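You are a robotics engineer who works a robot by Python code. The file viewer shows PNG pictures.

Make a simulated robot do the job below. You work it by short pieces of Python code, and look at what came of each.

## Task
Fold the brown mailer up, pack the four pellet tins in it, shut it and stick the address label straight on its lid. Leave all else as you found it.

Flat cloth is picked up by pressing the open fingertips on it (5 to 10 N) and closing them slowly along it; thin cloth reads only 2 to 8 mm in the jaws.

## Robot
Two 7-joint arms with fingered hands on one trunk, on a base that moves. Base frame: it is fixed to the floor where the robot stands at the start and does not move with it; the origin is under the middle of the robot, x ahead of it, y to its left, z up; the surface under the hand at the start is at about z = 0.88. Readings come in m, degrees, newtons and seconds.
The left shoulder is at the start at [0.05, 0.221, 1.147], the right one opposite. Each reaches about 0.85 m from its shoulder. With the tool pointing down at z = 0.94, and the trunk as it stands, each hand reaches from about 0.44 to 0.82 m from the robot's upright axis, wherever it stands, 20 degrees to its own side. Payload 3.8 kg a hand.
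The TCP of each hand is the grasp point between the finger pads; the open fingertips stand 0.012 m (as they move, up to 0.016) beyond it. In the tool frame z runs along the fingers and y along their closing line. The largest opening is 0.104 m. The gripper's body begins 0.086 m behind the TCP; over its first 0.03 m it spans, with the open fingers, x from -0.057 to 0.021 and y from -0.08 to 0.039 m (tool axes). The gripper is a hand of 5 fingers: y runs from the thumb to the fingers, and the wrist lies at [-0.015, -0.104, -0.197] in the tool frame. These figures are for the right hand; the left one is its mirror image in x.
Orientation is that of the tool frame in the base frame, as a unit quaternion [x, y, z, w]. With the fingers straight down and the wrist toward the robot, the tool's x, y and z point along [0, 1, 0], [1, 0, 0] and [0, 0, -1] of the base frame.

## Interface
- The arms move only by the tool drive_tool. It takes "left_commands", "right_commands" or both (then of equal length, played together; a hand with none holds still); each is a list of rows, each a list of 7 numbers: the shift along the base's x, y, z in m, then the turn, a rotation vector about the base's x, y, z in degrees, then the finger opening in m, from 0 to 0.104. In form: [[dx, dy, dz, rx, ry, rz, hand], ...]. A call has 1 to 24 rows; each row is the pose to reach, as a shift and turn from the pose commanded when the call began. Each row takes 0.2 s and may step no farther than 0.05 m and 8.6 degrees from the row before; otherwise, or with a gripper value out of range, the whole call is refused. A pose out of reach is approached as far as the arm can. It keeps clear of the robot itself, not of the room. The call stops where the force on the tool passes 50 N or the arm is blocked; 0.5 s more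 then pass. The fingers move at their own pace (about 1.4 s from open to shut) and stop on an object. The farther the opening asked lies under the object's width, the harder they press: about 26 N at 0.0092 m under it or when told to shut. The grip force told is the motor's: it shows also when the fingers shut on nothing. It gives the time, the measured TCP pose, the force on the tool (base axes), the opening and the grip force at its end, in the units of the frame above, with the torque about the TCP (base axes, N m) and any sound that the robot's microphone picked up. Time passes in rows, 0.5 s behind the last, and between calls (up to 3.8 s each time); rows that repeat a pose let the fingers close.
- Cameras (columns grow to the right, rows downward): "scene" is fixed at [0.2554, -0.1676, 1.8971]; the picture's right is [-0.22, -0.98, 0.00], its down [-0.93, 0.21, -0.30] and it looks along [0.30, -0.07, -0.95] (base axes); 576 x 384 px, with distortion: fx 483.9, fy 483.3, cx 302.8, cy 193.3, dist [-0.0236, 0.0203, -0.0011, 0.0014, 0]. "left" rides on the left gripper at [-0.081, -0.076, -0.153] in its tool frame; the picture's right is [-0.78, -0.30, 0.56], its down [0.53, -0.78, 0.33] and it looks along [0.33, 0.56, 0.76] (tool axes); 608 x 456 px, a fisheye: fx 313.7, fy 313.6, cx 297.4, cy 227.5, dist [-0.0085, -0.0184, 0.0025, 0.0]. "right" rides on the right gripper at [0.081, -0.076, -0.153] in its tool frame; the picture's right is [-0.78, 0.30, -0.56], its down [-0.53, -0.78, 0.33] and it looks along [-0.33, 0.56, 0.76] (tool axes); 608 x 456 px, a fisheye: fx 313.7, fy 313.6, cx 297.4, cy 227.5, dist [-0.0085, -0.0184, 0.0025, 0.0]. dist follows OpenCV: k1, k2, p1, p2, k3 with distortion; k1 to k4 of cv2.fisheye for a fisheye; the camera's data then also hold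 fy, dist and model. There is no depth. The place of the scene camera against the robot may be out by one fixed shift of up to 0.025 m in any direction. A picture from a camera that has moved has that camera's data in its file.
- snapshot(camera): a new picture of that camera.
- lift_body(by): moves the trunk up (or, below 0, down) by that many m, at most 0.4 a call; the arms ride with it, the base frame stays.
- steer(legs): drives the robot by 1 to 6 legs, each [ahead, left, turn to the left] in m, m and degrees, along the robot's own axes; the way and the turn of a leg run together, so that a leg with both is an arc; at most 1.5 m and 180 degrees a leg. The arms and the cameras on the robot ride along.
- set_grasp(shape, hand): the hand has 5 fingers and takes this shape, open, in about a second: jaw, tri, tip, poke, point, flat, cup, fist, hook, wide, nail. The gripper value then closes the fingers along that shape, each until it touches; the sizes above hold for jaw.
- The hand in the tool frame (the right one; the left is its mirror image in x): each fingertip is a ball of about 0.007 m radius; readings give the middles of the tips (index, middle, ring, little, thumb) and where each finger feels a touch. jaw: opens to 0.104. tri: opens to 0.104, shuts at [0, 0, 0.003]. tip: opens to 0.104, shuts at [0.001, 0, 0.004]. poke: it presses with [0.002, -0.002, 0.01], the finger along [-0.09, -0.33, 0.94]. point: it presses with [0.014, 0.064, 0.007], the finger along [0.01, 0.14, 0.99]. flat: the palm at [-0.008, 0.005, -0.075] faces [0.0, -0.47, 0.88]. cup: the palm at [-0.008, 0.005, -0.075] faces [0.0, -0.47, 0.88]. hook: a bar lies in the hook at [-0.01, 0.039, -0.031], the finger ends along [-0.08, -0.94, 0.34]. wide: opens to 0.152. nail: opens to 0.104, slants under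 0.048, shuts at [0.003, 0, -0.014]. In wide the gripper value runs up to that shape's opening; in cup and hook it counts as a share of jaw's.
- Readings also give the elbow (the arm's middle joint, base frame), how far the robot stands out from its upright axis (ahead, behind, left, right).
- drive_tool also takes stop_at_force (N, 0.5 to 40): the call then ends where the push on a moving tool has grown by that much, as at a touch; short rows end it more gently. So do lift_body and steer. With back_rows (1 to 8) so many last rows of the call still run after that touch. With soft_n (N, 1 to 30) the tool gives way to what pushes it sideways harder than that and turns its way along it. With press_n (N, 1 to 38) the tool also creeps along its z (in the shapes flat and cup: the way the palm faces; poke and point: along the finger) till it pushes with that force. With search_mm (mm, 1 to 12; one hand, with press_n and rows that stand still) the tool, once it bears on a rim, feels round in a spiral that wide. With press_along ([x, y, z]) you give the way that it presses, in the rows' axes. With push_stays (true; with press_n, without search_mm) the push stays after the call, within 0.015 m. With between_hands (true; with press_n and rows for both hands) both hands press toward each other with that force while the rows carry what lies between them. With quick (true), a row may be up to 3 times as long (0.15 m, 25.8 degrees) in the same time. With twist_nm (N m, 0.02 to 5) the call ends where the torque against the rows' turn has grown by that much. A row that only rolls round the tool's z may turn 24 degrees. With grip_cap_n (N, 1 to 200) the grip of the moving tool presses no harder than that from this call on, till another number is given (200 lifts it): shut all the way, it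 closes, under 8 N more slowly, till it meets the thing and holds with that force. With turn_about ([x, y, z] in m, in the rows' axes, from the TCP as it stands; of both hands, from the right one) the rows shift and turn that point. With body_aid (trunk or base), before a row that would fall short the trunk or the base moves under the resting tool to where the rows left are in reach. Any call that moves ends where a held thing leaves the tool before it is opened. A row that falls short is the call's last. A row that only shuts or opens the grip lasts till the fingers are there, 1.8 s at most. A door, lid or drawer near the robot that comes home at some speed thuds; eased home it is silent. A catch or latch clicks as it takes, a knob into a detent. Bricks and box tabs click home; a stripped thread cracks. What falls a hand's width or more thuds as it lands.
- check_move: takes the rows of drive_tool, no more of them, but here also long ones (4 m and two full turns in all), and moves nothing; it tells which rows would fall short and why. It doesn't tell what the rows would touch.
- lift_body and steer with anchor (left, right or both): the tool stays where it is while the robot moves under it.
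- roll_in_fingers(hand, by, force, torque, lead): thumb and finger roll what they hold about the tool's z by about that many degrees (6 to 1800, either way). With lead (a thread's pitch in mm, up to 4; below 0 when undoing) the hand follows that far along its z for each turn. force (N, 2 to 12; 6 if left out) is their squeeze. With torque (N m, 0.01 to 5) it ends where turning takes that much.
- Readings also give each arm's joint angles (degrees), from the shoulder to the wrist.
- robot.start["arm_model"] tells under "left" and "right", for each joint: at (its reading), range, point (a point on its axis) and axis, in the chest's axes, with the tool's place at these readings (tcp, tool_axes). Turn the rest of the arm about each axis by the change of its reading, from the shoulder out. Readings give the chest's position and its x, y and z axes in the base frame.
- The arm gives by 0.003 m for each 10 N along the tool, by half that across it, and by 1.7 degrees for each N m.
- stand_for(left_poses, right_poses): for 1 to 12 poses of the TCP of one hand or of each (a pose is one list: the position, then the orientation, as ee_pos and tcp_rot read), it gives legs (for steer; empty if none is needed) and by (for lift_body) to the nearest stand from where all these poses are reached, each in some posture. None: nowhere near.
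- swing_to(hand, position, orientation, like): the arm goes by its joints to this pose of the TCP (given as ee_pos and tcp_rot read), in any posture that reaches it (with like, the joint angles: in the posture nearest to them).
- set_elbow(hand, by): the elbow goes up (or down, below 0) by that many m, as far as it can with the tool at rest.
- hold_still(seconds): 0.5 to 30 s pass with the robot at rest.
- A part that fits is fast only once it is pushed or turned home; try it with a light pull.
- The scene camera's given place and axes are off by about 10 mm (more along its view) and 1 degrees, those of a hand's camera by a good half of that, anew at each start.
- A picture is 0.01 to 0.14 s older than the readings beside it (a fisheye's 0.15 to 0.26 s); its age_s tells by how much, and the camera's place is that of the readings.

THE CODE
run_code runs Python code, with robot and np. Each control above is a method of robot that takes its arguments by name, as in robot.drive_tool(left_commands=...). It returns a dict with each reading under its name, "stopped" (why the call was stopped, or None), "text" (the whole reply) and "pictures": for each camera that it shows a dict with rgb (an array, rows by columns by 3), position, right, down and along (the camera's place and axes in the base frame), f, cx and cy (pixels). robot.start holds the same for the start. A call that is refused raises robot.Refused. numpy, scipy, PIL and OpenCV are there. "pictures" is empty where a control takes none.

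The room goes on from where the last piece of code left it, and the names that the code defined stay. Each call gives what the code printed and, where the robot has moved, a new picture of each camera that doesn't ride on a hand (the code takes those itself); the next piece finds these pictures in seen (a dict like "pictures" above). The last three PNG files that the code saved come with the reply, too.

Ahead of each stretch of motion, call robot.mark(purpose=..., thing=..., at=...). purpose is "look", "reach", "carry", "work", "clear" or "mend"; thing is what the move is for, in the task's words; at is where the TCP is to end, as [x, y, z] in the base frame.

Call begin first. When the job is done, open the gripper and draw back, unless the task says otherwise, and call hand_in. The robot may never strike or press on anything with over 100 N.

Request:
begin()

```text
The code runs in /workdir/runs/start0.
t: 0.0
left_ee_pos: [0.43, -0.0185, 1.0703]
left_tcp_rot: [0.707, 0.707, 0.0, 0.0]
left_wrist_force: [-0.5, 0.2, -0.4]
left_torque: [-0.02, -0.02, 0.01]
left_gripper_width: 0.1039
left_gripper_force: 0.1
left_shape: jaw
left_fingertips: [[-0.0058, 0.0584, 0.0036], [0.0113, 0.059, 0.0042], [0.0283, 0.0597, 0.0], [0.0435, 0.0575, -0.019], [0.0011, -0.0588, 0.0024]]
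left_joint angles: [89.7, 18.8, -61.6, 117.1, 53.4, -115.2, 78.8]
left_elbow: [0.3327, 0.2903, 1.1192]
right_ee_pos: [0.354, -0.4801, 1.1759]
right_tcp_rot: [0.707, 0.707, 0.0, 0.0]
right_wrist_force: [-0.8, -0.2, -0.2]
right_torque: [0.03, -0.01, 0.03]
right_gripper_width: 0.1037
right_gripper_force: 0.1
right_shape: jaw
right_fingertips: [[0.0059, 0.0577, 0.003], [-0.011, 0.0591, 0.0039], [-0.0286, 0.0593, 0.0], [-0.0433, 0.0568, -0.0191], [-0.0006, -0.0583, 0.0013]]
right_joint angles: [21.6, 73.0, 44.9, 109.5, 81.1, -114.1, 7.8]
right_elbow: [0.0857, -0.5033, 1.0882]
trunk travel left (down, up): [-0.225, 0.231]
robot x, y, heading: [-0.0003, -0.0046, -0.2]
stands out: [0.506, 0.316, 0.357, 0.568]
chest position: [0.0107, 0.0002, 1.1515]
chest axes: [[0.99, 0.0, -0.141], [0.0, 1.0, 0.0001], [0.141, -0.0001, 0.99]]
at 0 s; pictures: scene
```

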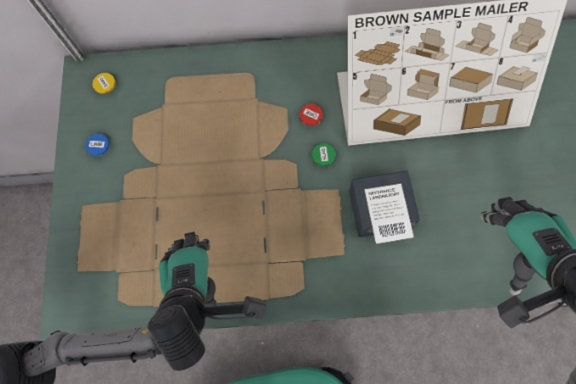

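```python
import numpy as np, cv2, json
from PIL import Image
s=robot.start
print(s.keys())
for k,v in s.items():
    if k not in('pictures',): print(k, v)
p=s['pictures']['scene']
print({k:v for k,v in p.items() if k!='rgb'})
im=Image.fromarray(p['rgb'])
im.resize((1728,1152),Image.LANCZOS).save('scene3.png')
im.crop((330,0,576,150)).resize((1476,900),Image.LANCZOS).save('card.png')
for c in ['left','right']:
    r=robot.snapshot(camera=c)
    print(r.keys())
    q=r['pictures'][c]
    print({k:v for k,v in q.items() if k!='rgb'})
    globals()['p_'+c]=q
Image.fromarray(np.hstack([p_left['rgb'],p_right['rgb']])).save('hands.png')
```

```text
dict_keys(['stopped', 'text', 't', 'left_ee_pos', 'left_tcp_rot', 'left_wrist_force', 'left_torque', 'left_gripper_width', 'left_gripper_force', 'left_shape', 'left_fingertips', 'left_joint angles', 'left_elbow', 'right_ee_pos', 'right_tcp_rot', 'right_wrist_force', 'right_torque', 'right_gripper_width', 'right_gripper_force', 'right_shape', 'right_fingertips', 'right_joint angles', 'right_elbow', 'trunk travel left (down, up)', 'robot x, y, heading', 'stands out', 'chest position', 'chest axes', 'pictures', 'arm_model'])
stopped None
text t: 0.0
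left_ee_pos: [0.43, -0.0185, 1.0703]
left_tcp_rot: [0.707, 0.707, 0.0, 0.0]
left_wrist_force: [-0.5, 0.2, -0.4]
left_torque: [-0.02, -0.02, 0.01]
left_gripper_width: 0.1039
left_gripper_force: 0.1
left_shape: jaw
left_fingertips: [[-0.0058, 0.0584, 0.0036], [0.0113, 0.059, 0.0042], [0.0283, 0.0597, 0.0], [0.0435, 0.0575, -0.019], [0.0011, -0.0588, 0.0024]]
left_joint angles: [89.7, 18.8, -61.6, 117.1, 53.4, -115.2, 78.8]
left_elbow: [0.3327, 0.2903, 1.1192]
right_ee_pos: [0.354, -0.4801, 1.1759]
right_tcp_rot: [0.707, 0.707, 0.0, 0.0]
right_wrist_force: [-0.8, -0.2, -0.2]
right_torque: [0.03, -0.01, 0.03]
right_gripper_width: 0.1037
right_gripper_force: 0.1
right_shape: jaw
right_fingertips: [[0.0059, 0.0577, 0.003], [-0.011, 0.0591, 0.0039], [-0.0286, 0.0593, 0.0], [-0.0433, 0.0568, -0.0191], [-0.0006, -0.0583, 0.0013]]
right_joint angles: [21.6, 73.0, 44.9, 109.5, 81.1, -114.1, 7.8]
right_elbow: [0.0857, -0.5033, 1.0882]
trunk travel left (down, up): [-0.225, 0.231]
robot x, y, heading: [-0.0003, -0.0046, -0.2]
stands out: [0.506, 0.316, 0.357, 0.568]
chest position: [0.0107, 0.0002, 1.1515]
chest axes: [[0.99, 0.0, -0.141], [0.0, 1.0, 0.0001], [0.141, -0.0001, 0.99]]
t 0.0
left_ee_pos [0.43, -0.0185, 1.0703]
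left_tcp_rot [0.707, 0.707, 0.0, 0.0]
left_wrist_force [-0.5, 0.2, -0.4]
left_torque [-0.02, -0.02, 0.01]
left_gripper_width 0.1039
left_gripper_force 0.1
left_shape jaw
left_fingertips [[-0.0058, 0.0584, 0.0036], [0.0113, 0.059, 0.0042], [0.0283, 0.0597, 0.0], [0.0435, 0.0575, -0.019], [0.0011, -0.0588, 0.0024]]
left_joint angles [89.7, 18.8, -61.6, 117.1, 53.4, -115.2, 78.8]
left_elbow [0.3327, 0.2903, 1.1192]
right_ee_pos [0.354, -0.4801, 1.1759]
right_tcp_rot [0.707, 0.707, 0.0, 0.0]
right_wrist_force [-0.8, -0.2, -0.2]
right_torque [0.03, -0.01, 0.03]
right_gripper_width 0.1037
right_gripper_force 0.1
right_shape jaw
right_fingertips [[0.0059, 0.0577, 0.003], [-0.011, 0.0591, 0.0039], [-0.0286, 0.0593, 0.0], [-0.0433, 0.0568, -0.0191], [-0.0006, -0.0583, 0.0013]]
right_joint angles [21.6, 73.0, 44.9, 109.5, 81.1, -114.1, 7.8]
right_elbow [0.0857, -0.5033, 1.0882]
trunk travel left (down, up) [-0.225, 0.231]
robot x, y, heading [-0.0003, -0.0046, -0.2]
stands out [0.506, 0.316, 0.357, 0.568]
chest position [0.0107, 0.0002, 1.1515]
chest axes [[0.99, 0.0, -0.141], [0.0, 1.0, 0.0001], [0.141, -0.0001, 0.99]]
arm_model {'left': {'at': [89.71, 18.75, -61.59, 117.09, 53.41, -115.17, 78.82], 'range': [[-66.0, 170.0], [-23.0, 147.0], [-147.0, 147.0], [2.0, 144.0], [-164.0, 164.0], [-115.0, 115.0], [-172.0, 172.0]], 'point': [[0.0397, 0.1522, 0.0002], [0.0397, 0.2212, 0.0002], [0.1227, 0.2494, -0.0002], [0.3247, 0.2905, 0.0129], [0.3348, 0.1945, 0.0637], [0.2952, -0.0035, 0.1584], [0.3342, -0.0035, 0.1196]], 'axis': [[0.0, -1.0, 0.0001], [0.0048, 0.0001, 1.0], [-0.9469, -0.3215, 0.0046], [0.1487, -0.4506, -0.8803], [0.1774, 0.8879, -0.4245], [-0.6925, -0.1939, -0.6949], [-0.7084, 0.0001, 0.7058]], 'slides': [False, False, False, False, False, False, False], 'tcp': [0.4264, -0.0185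, -0.0222], 'tool_axes': [[0.0001, 1.0, 0.0], [0.99, 0.0, 0.141], [0.141, -0.0001, -0.99]]}, 'right': {'at': [21.57, 72.96, 44.93, 109.54, 81.12, -114.06, 7.84], 'range': [[-66.0, 170.0], [-23.0, 147.0], [-147.0, 147.0], [2.0, 144.0], [-164.0, 164.0], [-115.0, 115.0], [-172.0, 172.0]], 'point': [[0.0397, -0.1519, 0.0002], [0.0397, -0.221, 0.0003], [0.0492, -0.3047, -0.0236], [0.0833, -0.5063, -0.053], [0.1271, -0.5219, 0.0456], [0.2052, -0.494, 0.2527], [0.2442, -0.4941, 0.2138]], 'axis': [[0.0, -1.0, 0.0001], [-0.9299, 0.0, -0.3679], [0.1078, -0.9561, -0.2724], [-0.9058, -0.2074, 0.3695], [0.3502, 0.1249, 0.9283], [0.0959, -0.9906, 0.097], [0.708, -0.0006, -0.7062]], 'slides': [False, False, False, False, False, False, False], 'tcp': [0.3363, -0.4792, 0.072], 'tool_axes': [[0.0004, 1.0, -0.0004], [0.9901, -0.0004, 0.1405], [0.1405, -0.0005, -0.9901]]}}
{'position': array([ 0.2554, -0.1676,  1.8971]), 'right': array([-0.2199, -0.9755,  0.    ]), 'down': array([-0.9295,  0.2095, -0.3036]), 'along': array([ 0.2962, -0.0668, -0.9528]), 'f': 483.9, 'cx': 302.8, 'cy': 193.3, 'fy': 483.3, 'dist': array([-0.0236,  0.0203, -0.0011,  0.0014,  0.    ]), 'model': 'radial', 'age_s': 0.053}
dict_keys(['stopped', 'text', 'taken', 'pictures'])
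{'position': array([ 0.3541, -0.0995,  1.2231]), 'right': array([-0.2966, -0.7758, -0.5568]), 'down': array([-0.7775,  0.5348, -0.3309]), 'along': array([ 0.5545,  0.3348, -0.7618]), 'f': 313.7, 'cx': 297.4, 'cy': 227.5, 'fy': 313.6, 'dist': array([-0.0085, -0.0184,  0.0025,  0.    ]), 'model': 'fisheye', 'age_s': 0.218}
dict_keys(['stopped', 'text', 'taken', 'pictures'])
{'position': array([ 0.2779, -0.398 ,  1.3278]), 'right': array([ 0.2974, -0.7761,  0.556 ]), 'down': array([-0.7771, -0.5351, -0.3313]), 'along': array([ 0.5547, -0.3336, -0.7623]), 'f': 313.7, 'cx': 297.4, 'cy': 227.5, 'fy': 313.6, 'dist': array([-0.0085, -0.0184,  0.0025,  0.    ]), 'model': 'fisheye', 'age_s': 0.163}
at 0 s; pictures: scene3.png, card.png, hands.png
```

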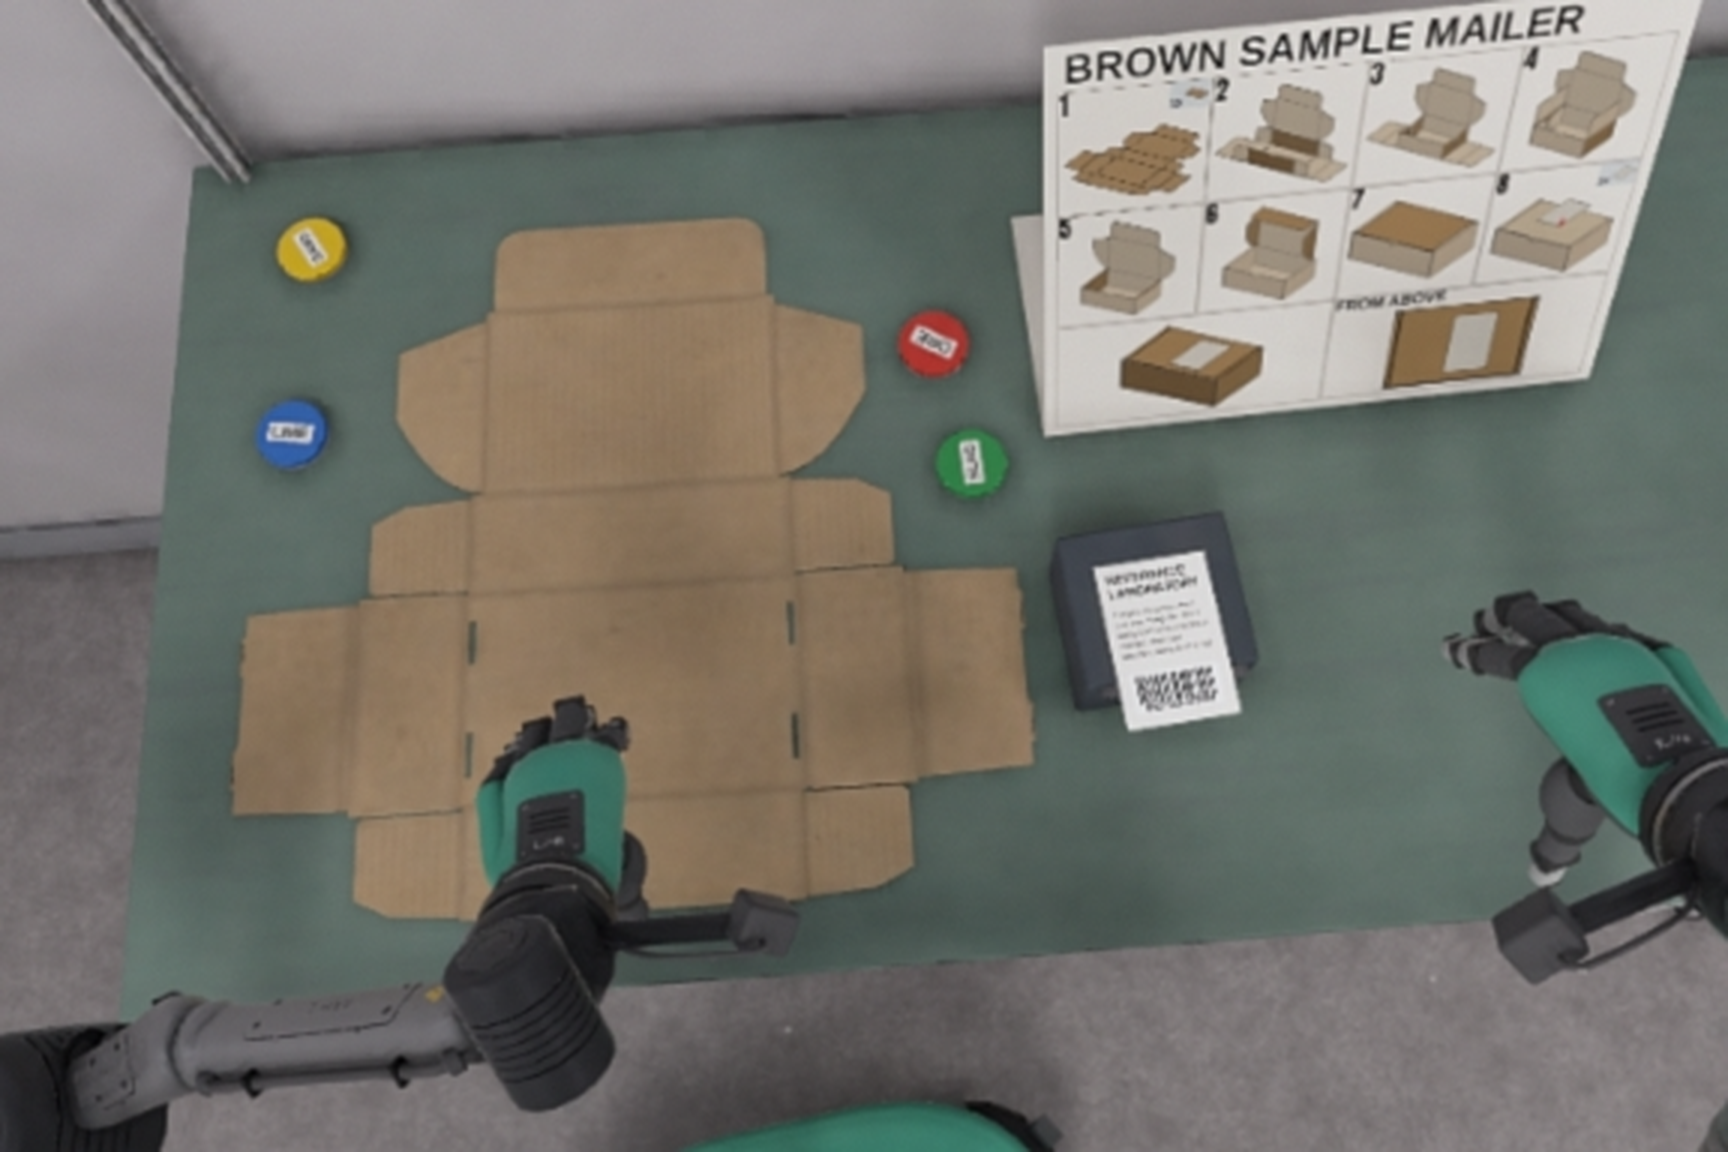

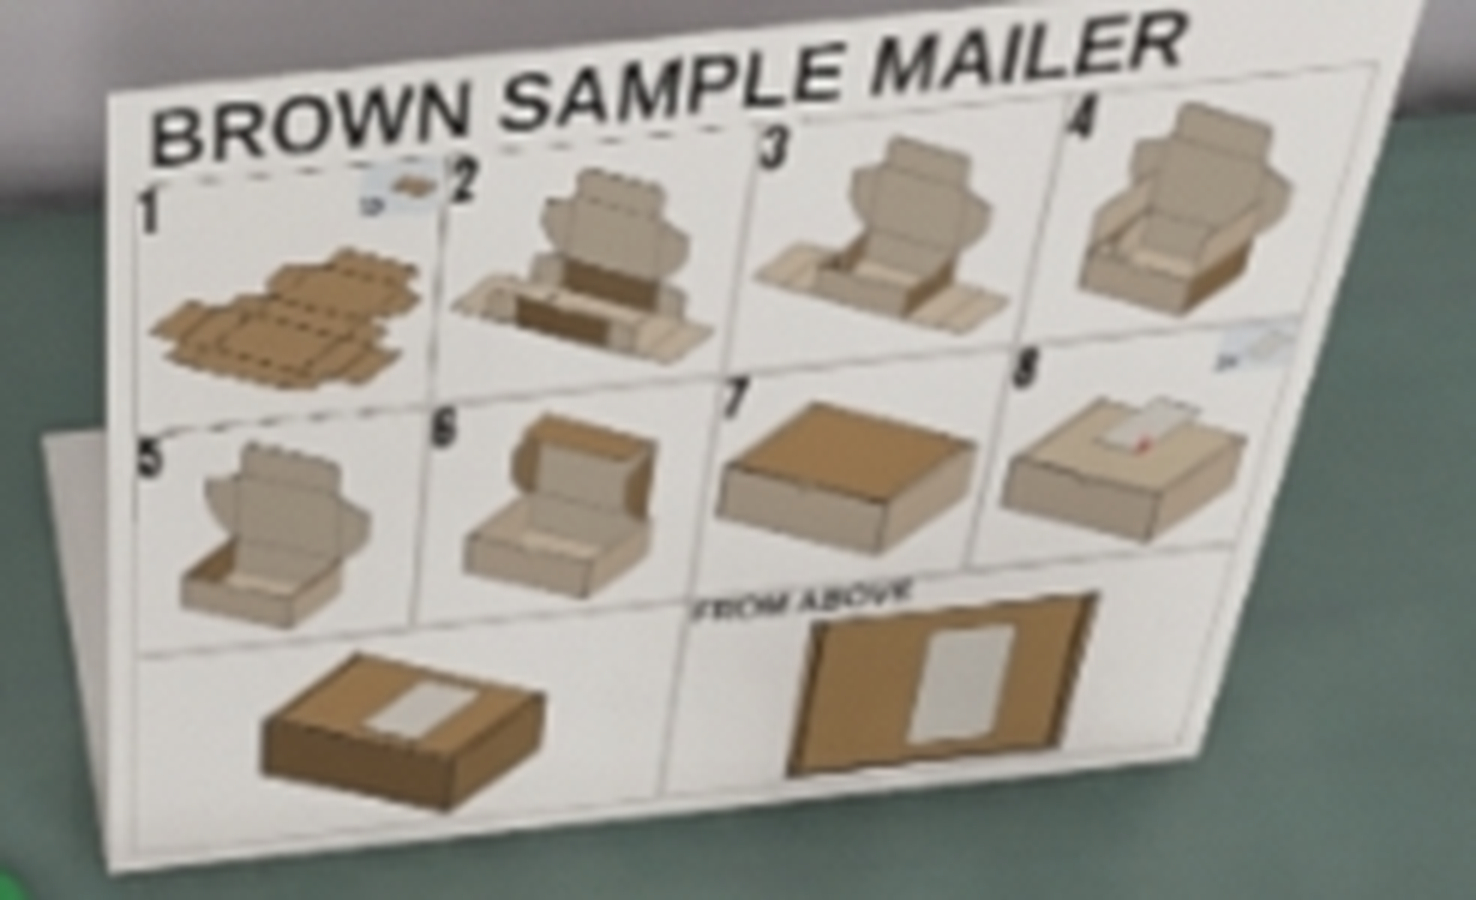

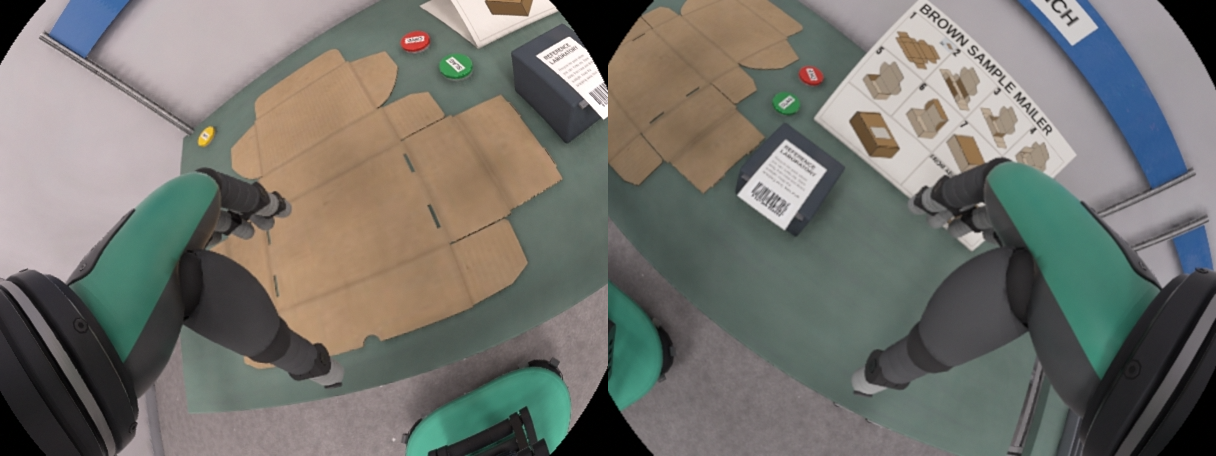

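```python
from scipy.spatial.transform import Rotation as Rot
def ray(p,u,v):
    K=np.array([[p['f'],0,p['cx']],[0,p['fy'],p['cy']],[0,0,1.]])
    pt=np.array([[[u,v]]],float)
    if p['model']=='fisheye':
        xd=(u-p['cx'])/p['f']; yd=(v-p['cy'])/p['fy']; rd=np.hypot(xd,yd); th=rd
        k=p['dist']
        for i in range(30):
            f=th*(1+k[0]*th**2+k[1]*th**4+k[2]*th**6+k[3]*th**8)-rd
            df=1+3*k[0]*th**2+5*k[1]*th**4+7*k[2]*th**6+9*k[3]*th**8
            th-=f/df
        d=np.array([np.sin(th)*xd/max(rd,1e-9),np.sin(th)*yd/max(rd,1e-9),np.cos(th)])
    else:
        n=cv2.undistortPoints(pt,K,np.array(p['dist'],float))[0,0]
        d=np.array([n[0],n[1],1.])
    d=d[0]*np.array(p['right'])+d[1]*np.array(p['down'])+d[2]*np.array(p['along'])
    return np.array(p['position'],float), d/np.linalg.norm(d)
def onz(p,u,v,z):
    o,d=ray(p,u,v); return o+d*(z-o[2])/d[2]
def proj(p,X):
    X=np.atleast_2d(np.array(X,float))-np.array(p['position'])
    c=np.stack([X@p['right'],X@p['down'],X@p['along']],1)
    k=p['dist']
    if p['model']=='fisheye':
        r=np.hypot(c[:,0],c[:,1]); th=np.arctan2(r,c[:,2])
        rd=th*(1+k[0]*th**2+k[1]*th**4+k[2]*th**6+k[3]*th**8)
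        x=rd*c[:,0]/np.maximum(r,1e-9); y=rd*c[:,1]/np.maximum(r,1e-9)
    else:
        a=c[:,0]/c[:,2]; b=c[:,1]/c[:,2]; r2=a*a+b*b
        g=1+k[0]*r2+k[1]*r2**2+k[4]*r2**3
        x=a*g+2*k[2]*a*b+k[3]*(r2+2*a*a); y=b*g+k[2]*(r2+2*b*b)+2*k[3]*a*b
    return np.stack([x*p['f']+p['cx'],y*p['fy']+p['cy']],1)
def tri(obs):
    A=np.zeros((3,3)); b=np.zeros(3)
    rs=[ray(*o) for o in obs]
    for o,d in rs:
        M=np.eye(3)-np.outer(d,d); A+=M; b+=M@o
    X=np.linalg.solve(A,b)
    return X,[float(np.linalg.norm(np.cross(X-o,d))) for o,d in rs]
def ortho(p,x0,x1,y0,y1,z,res=0.0005,grid=0.05,name=None):
    xs=np.arange(x1,x0,-res); ys=np.arange(y1,y0,-res)
    Y,X=np.meshgrid(ys,xs)
    uv=proj(p,np.stack([X.ravel(),Y.ravel(),np.full(X.size,z)],1)).astype(np.float32)
    im=cv2.remap(np.ascontiguousarray(p['rgb']),uv[:,0].reshape(X.shape),uv[:,1].reshape(X.shape),cv2.INTER_CUBIC)
    if grid:
        for x in np.arange(np.ceil(x0/grid)*grid,x1,grid):
            r=int(round((x1-x)/res)); cv2.line(im,(0,r),(12,r),(255,255,0),1); cv2.putText(im,'%.2f'%x,(14,r+4),0,0.4,(255,255,0),1)
            for y in np.arange(np.ceil(y0/grid)*grid,y1,grid):
                c=int(round((y1-y)/res)); cv2.drawMarker(im,(c,r),(0,255,255),cv2.MARKER_CROSS,7,1)
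        for y in np.arange(np.ceil(y0/grid)*grid,y1,grid):
            c=int(round((y1-y)/res)); cv2.putText(im,'%.2f'%y,(c-15,12),0,0.4,(255,255,0),1)
    if name: Image.fromarray(im).save(name)
    return im
def crop(p,box,sc,name,grid=None):
    rgb=p['rgb'] if isinstance(p,dict) else p
    im=np.array(Image.fromarray(rgb).crop(box).resize(((box[2]-box[0])*sc,(box[3]-box[1])*sc),Image.BICUBIC))
    if grid:
        for u in range((box[0]//grid+1)*grid,box[2],grid):
            c=int((u-box[0]+0.5)*sc); cv2.line(im,(c,0),(c,8),(255,255,0),1); cv2.putText(im,str(u),(c-12,20),0,0.4,(255,255,0),1)
        for v in range((box[1]//grid+1)*grid,box[3],grid):
            r=int((v-box[1]+0.5)*sc); cv2.line(im,(0,r),(8,r),(255,255,0),1); cv2.putText(im,str(v),(10,r+4),0,0.4,(255,255,0),1)
    if name: Image.fromarray(im).save(name)
    return im
p0=robot.start['pictures']['scene']
np.set_printoptions(precision=4,suppress=True)
ortho(p0,0.25,0.95,-0.40,0.40,0.88,res=0.0006,name='o_scene.png')
ortho(p_left,0.25,0.95,-0.40,0.40,0.88,res=0.0006,name='o_left.png')
ortho(p_right,0.25,0.95,-0.40,0.40,0.88,res=0.0006,name='o_right.png')
```

```text
at 0 s; pictures: o_scene.png, o_left.png, o_right.png
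```

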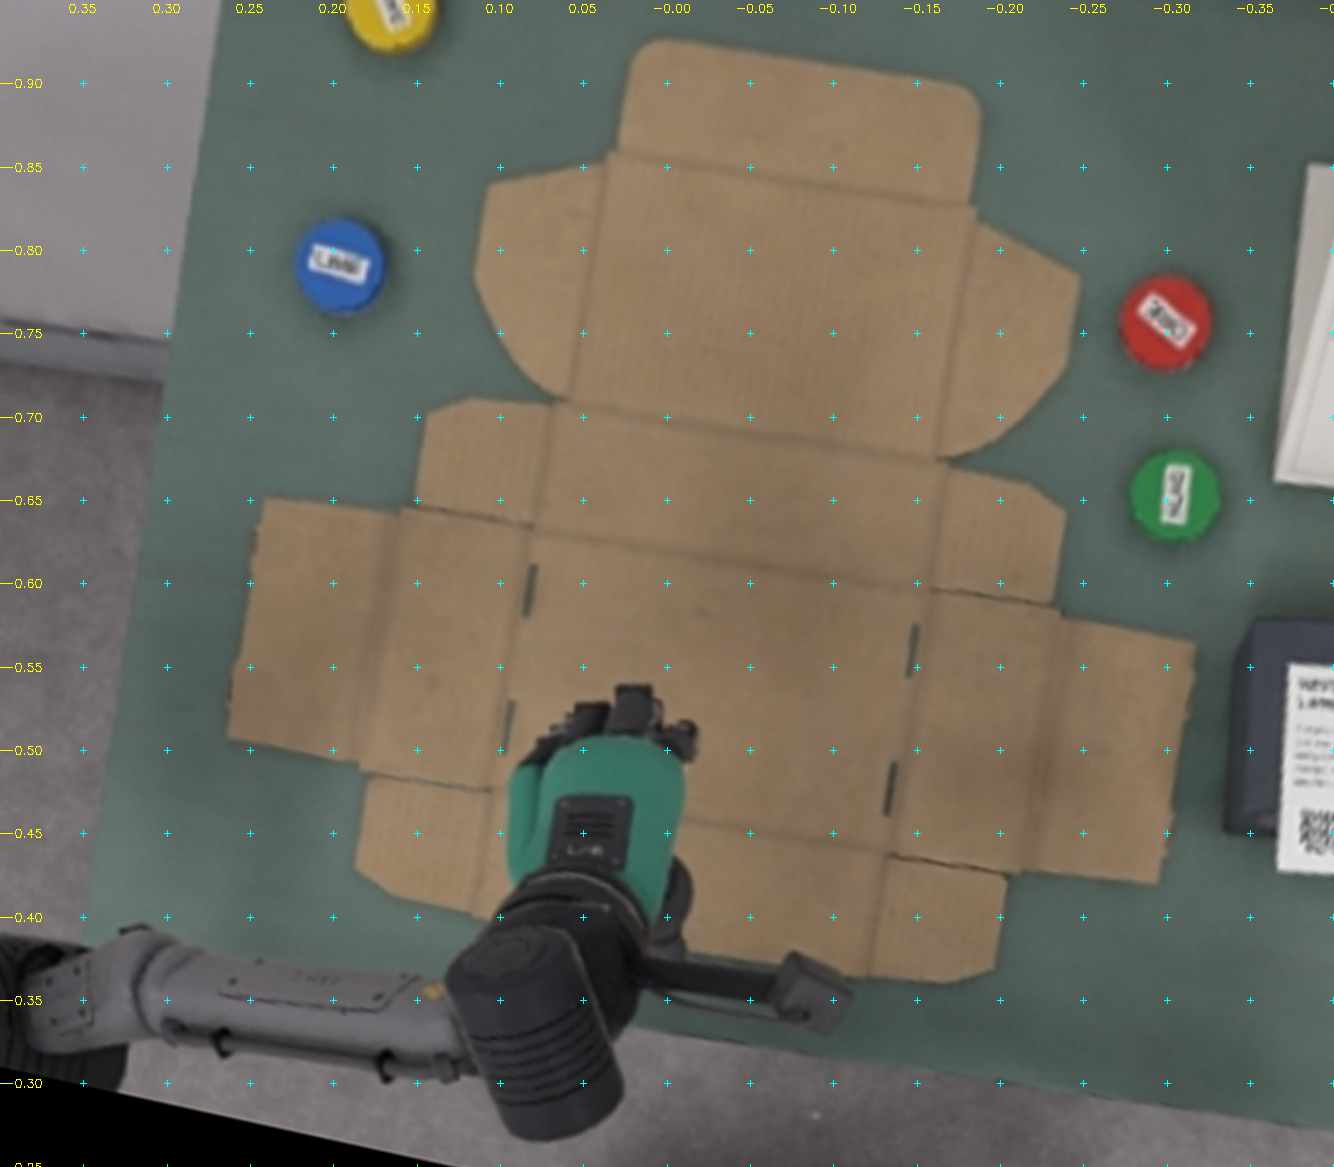

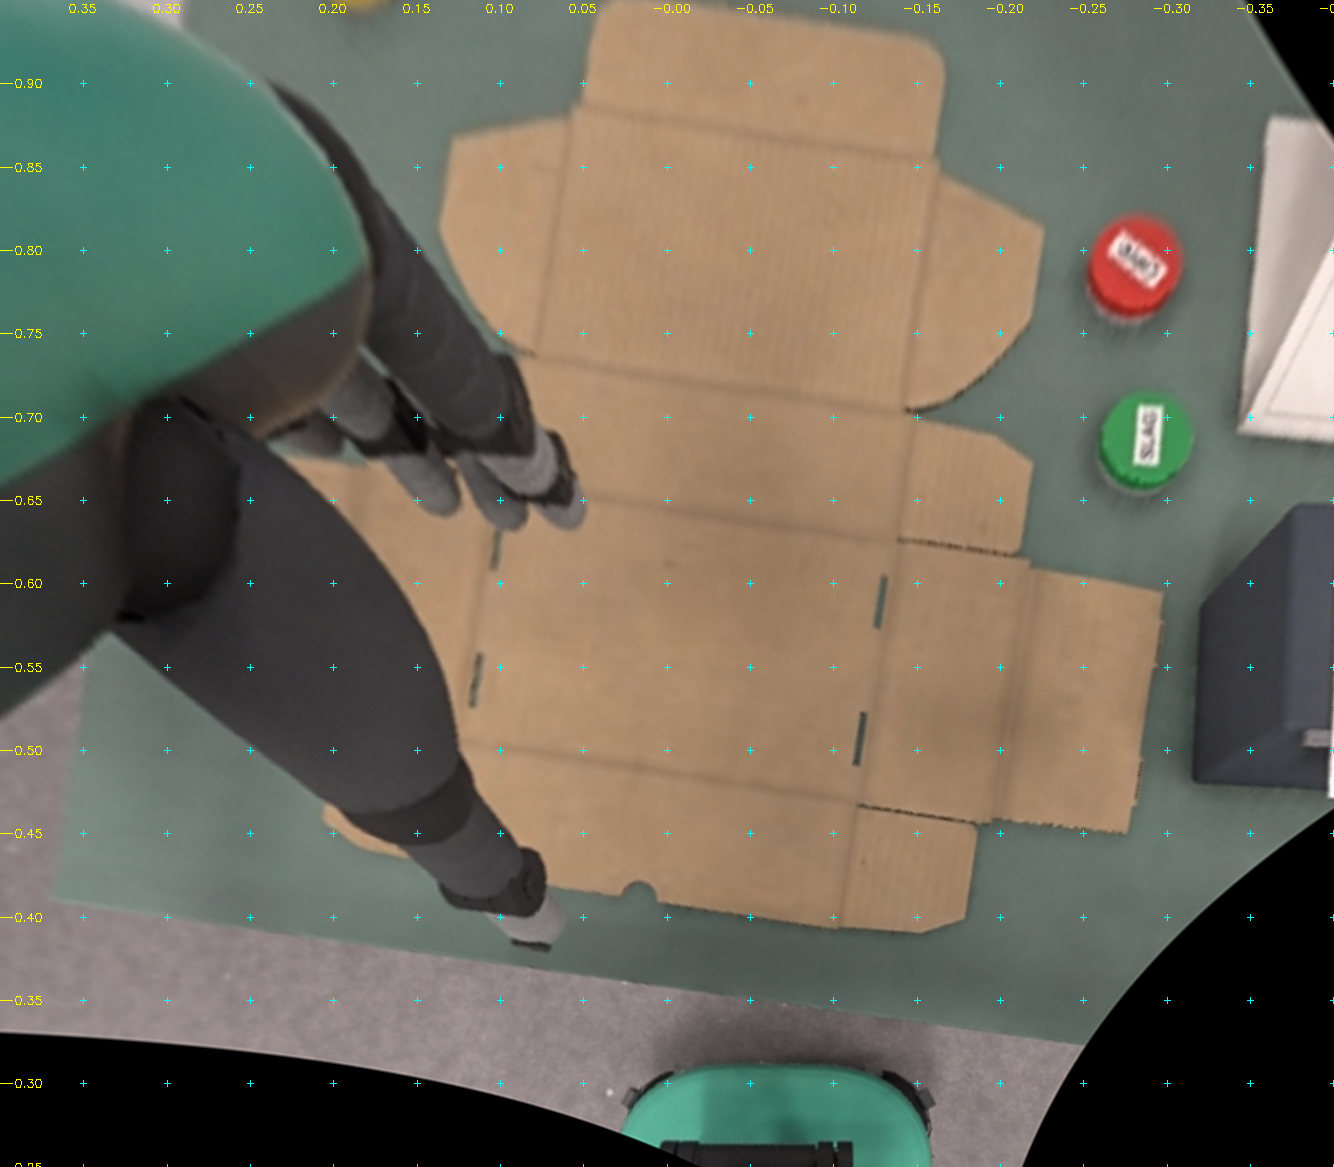

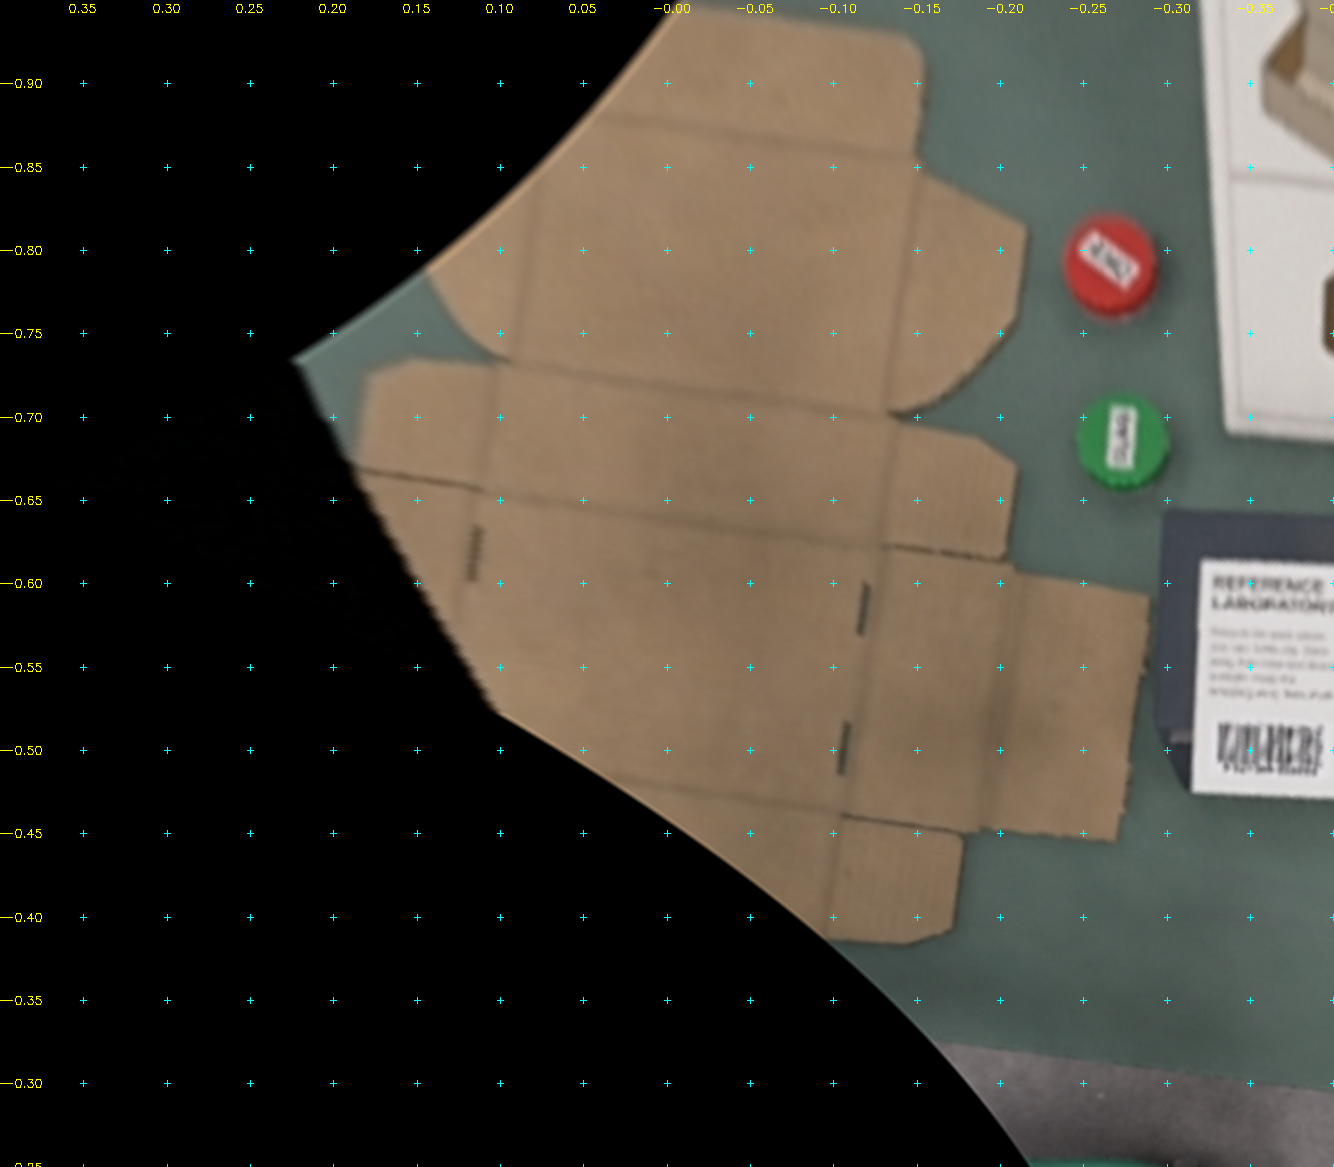

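```python
import time, os
print(os.getcwd())
print([a for a in dir(robot) if not a.startswith('_')])
# average several stills to lower the grain
def snap(c,n=1):
    q=robot.snapshot(camera=c)['pictures'][c]
    if n>1:
        acc=q['rgb'].astype(float)
        for i in range(n-1): acc+=robot.snapshot(camera=c)['pictures'][c]['rgb']
        q=dict(q); q['rgb']=np.clip(acc/n+0.5,0,255).astype(np.uint8)
    return q
t0=time.time()
S0=snap('scene',4); L0=snap('left',4); R0=snap('right',4)
print(time.time()-t0)
crop(L0,(200,0,608,230),4,'a.png',20)
crop(L0,(200,170,608,420),4,'b.png',20)
crop(R0,(0,0,300,250),5,'c.png',20)
```

```text
/workdir/runs/start0
['Refused', 'start']
11.95715594291687
at 0 s; pictures: a.png, b.png, c.png
```

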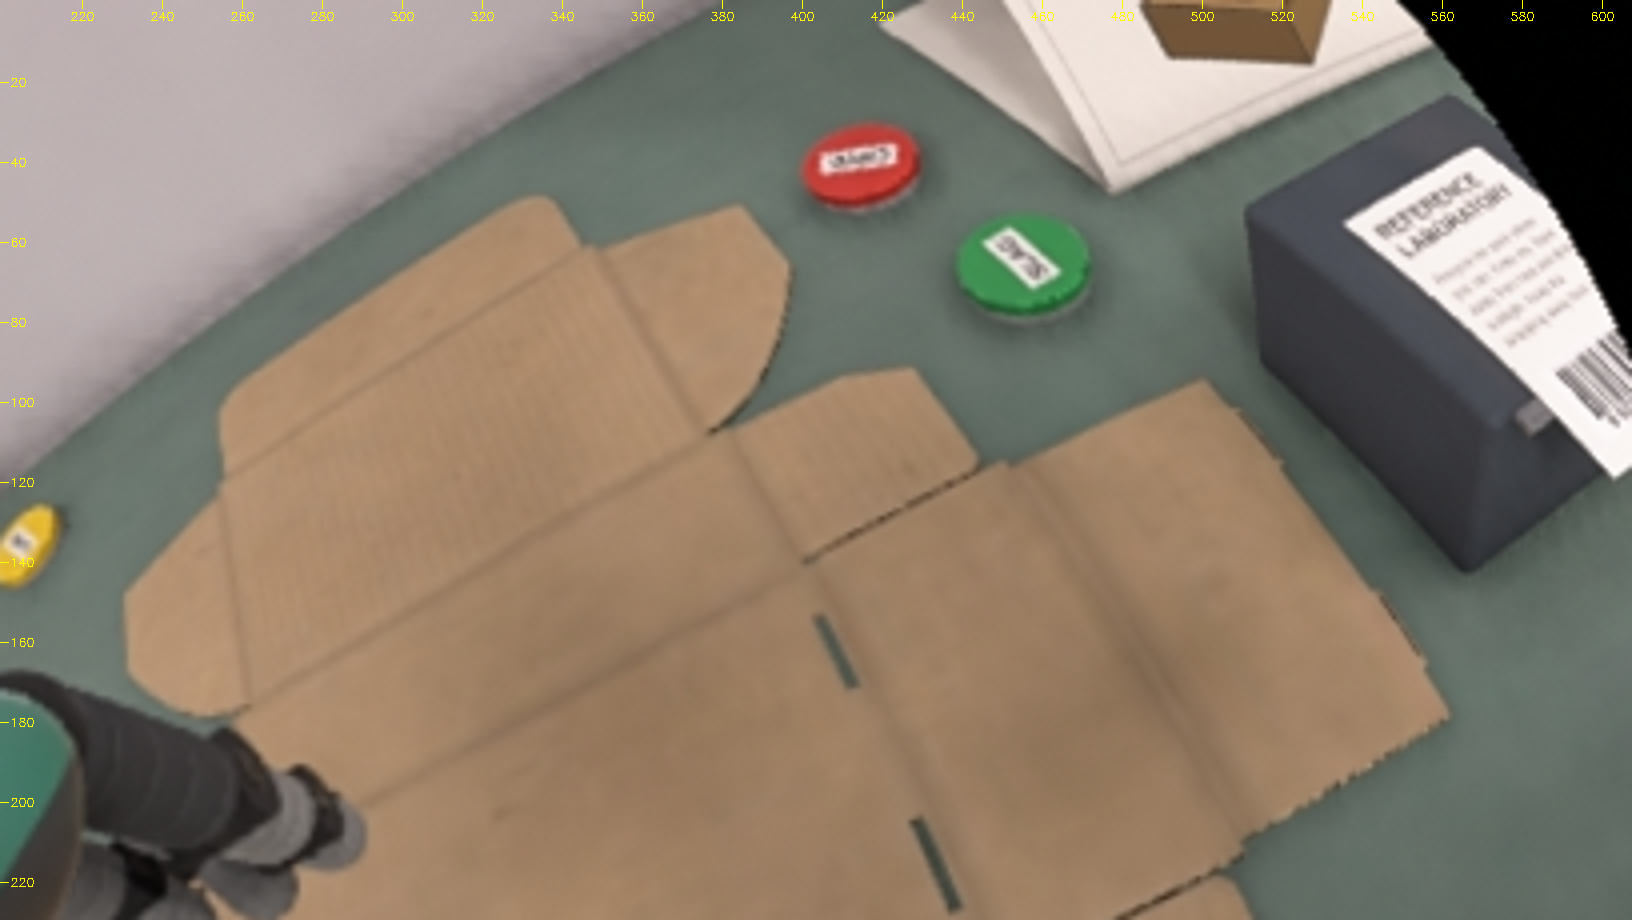

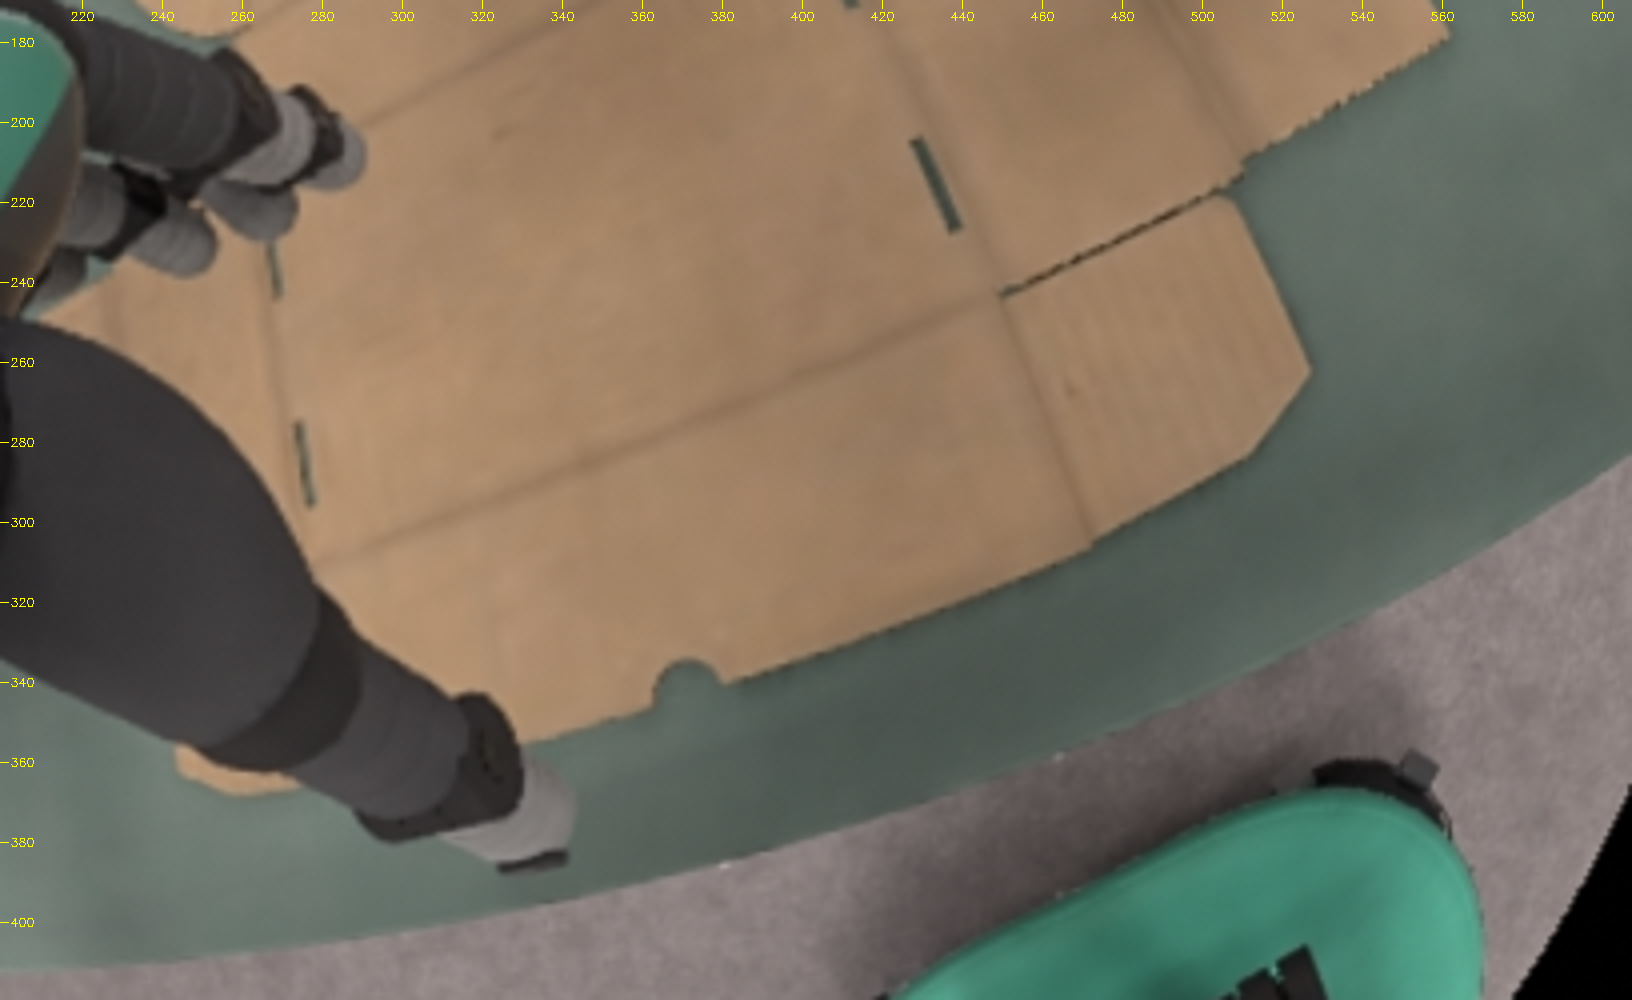

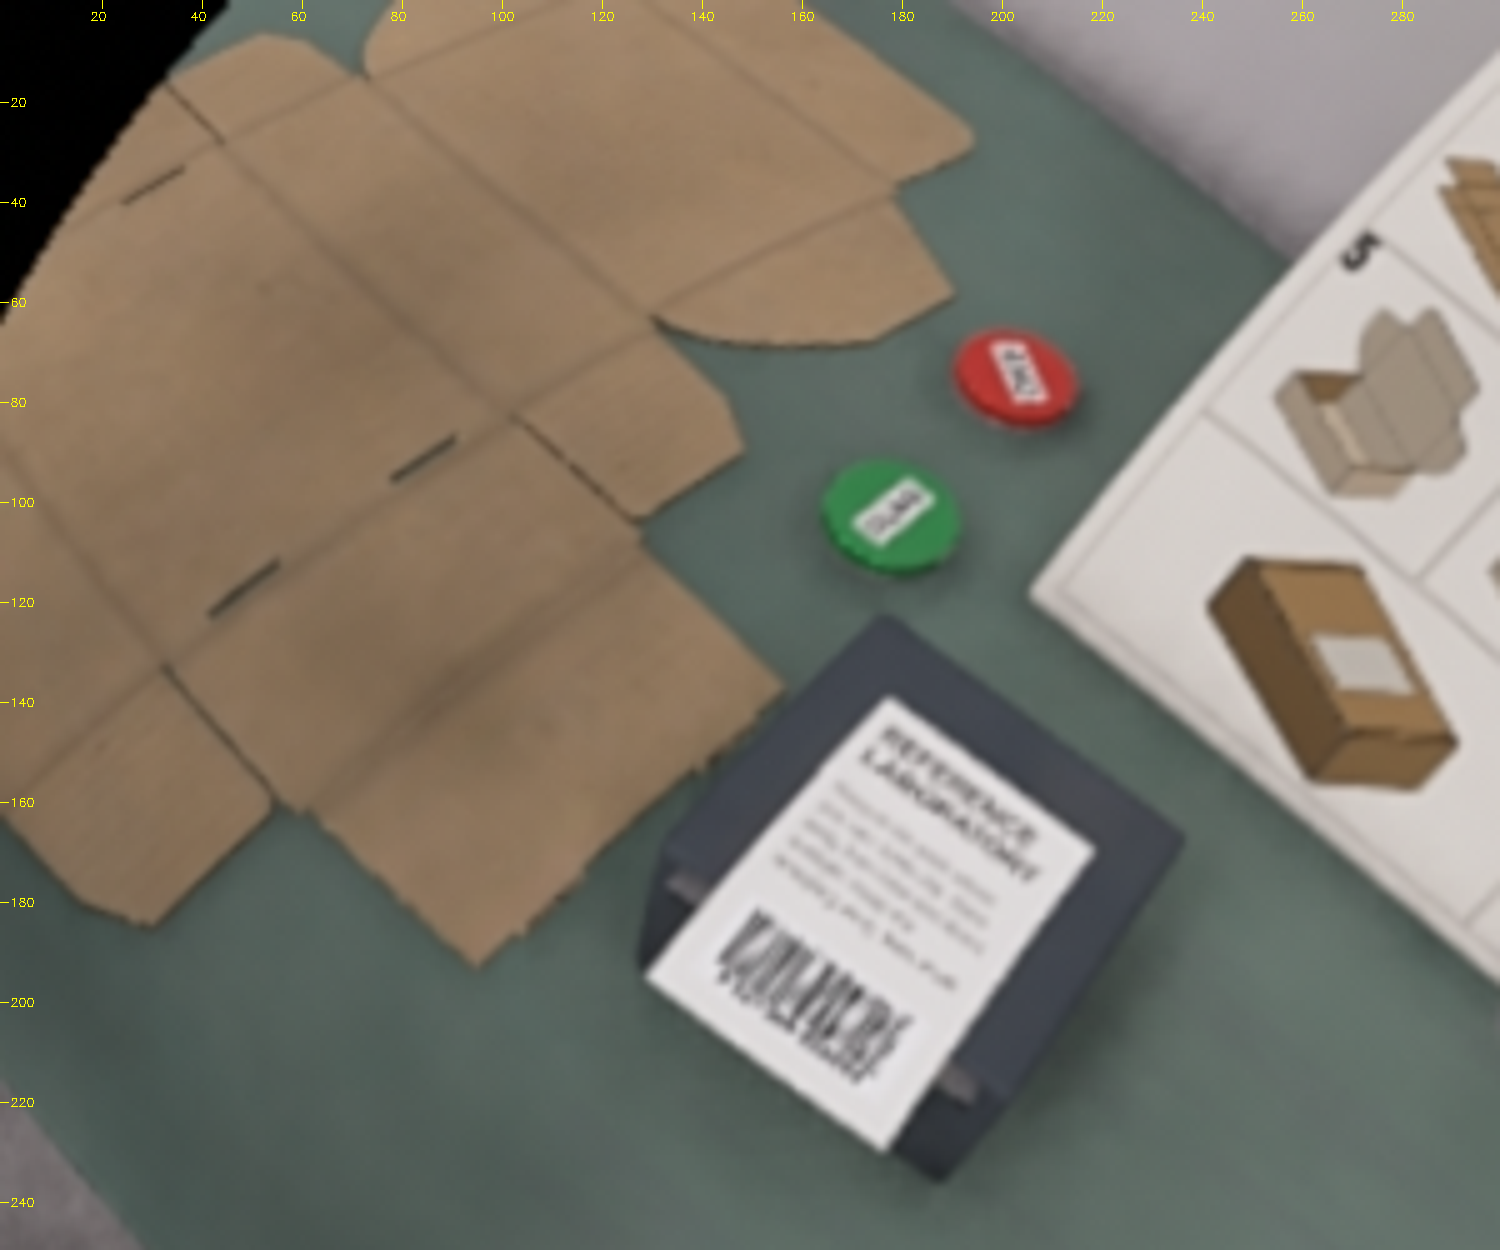

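```python
crop(S0,(240,60,430,320),6,'a.png',20)
crop(S0,(65,60,275,320),6,'b.png',20)
crop(S0,(460,180,576,340),8,'c.png',20)
```

```text
at 0 s; pictures: a.png, b.png, c.png
```

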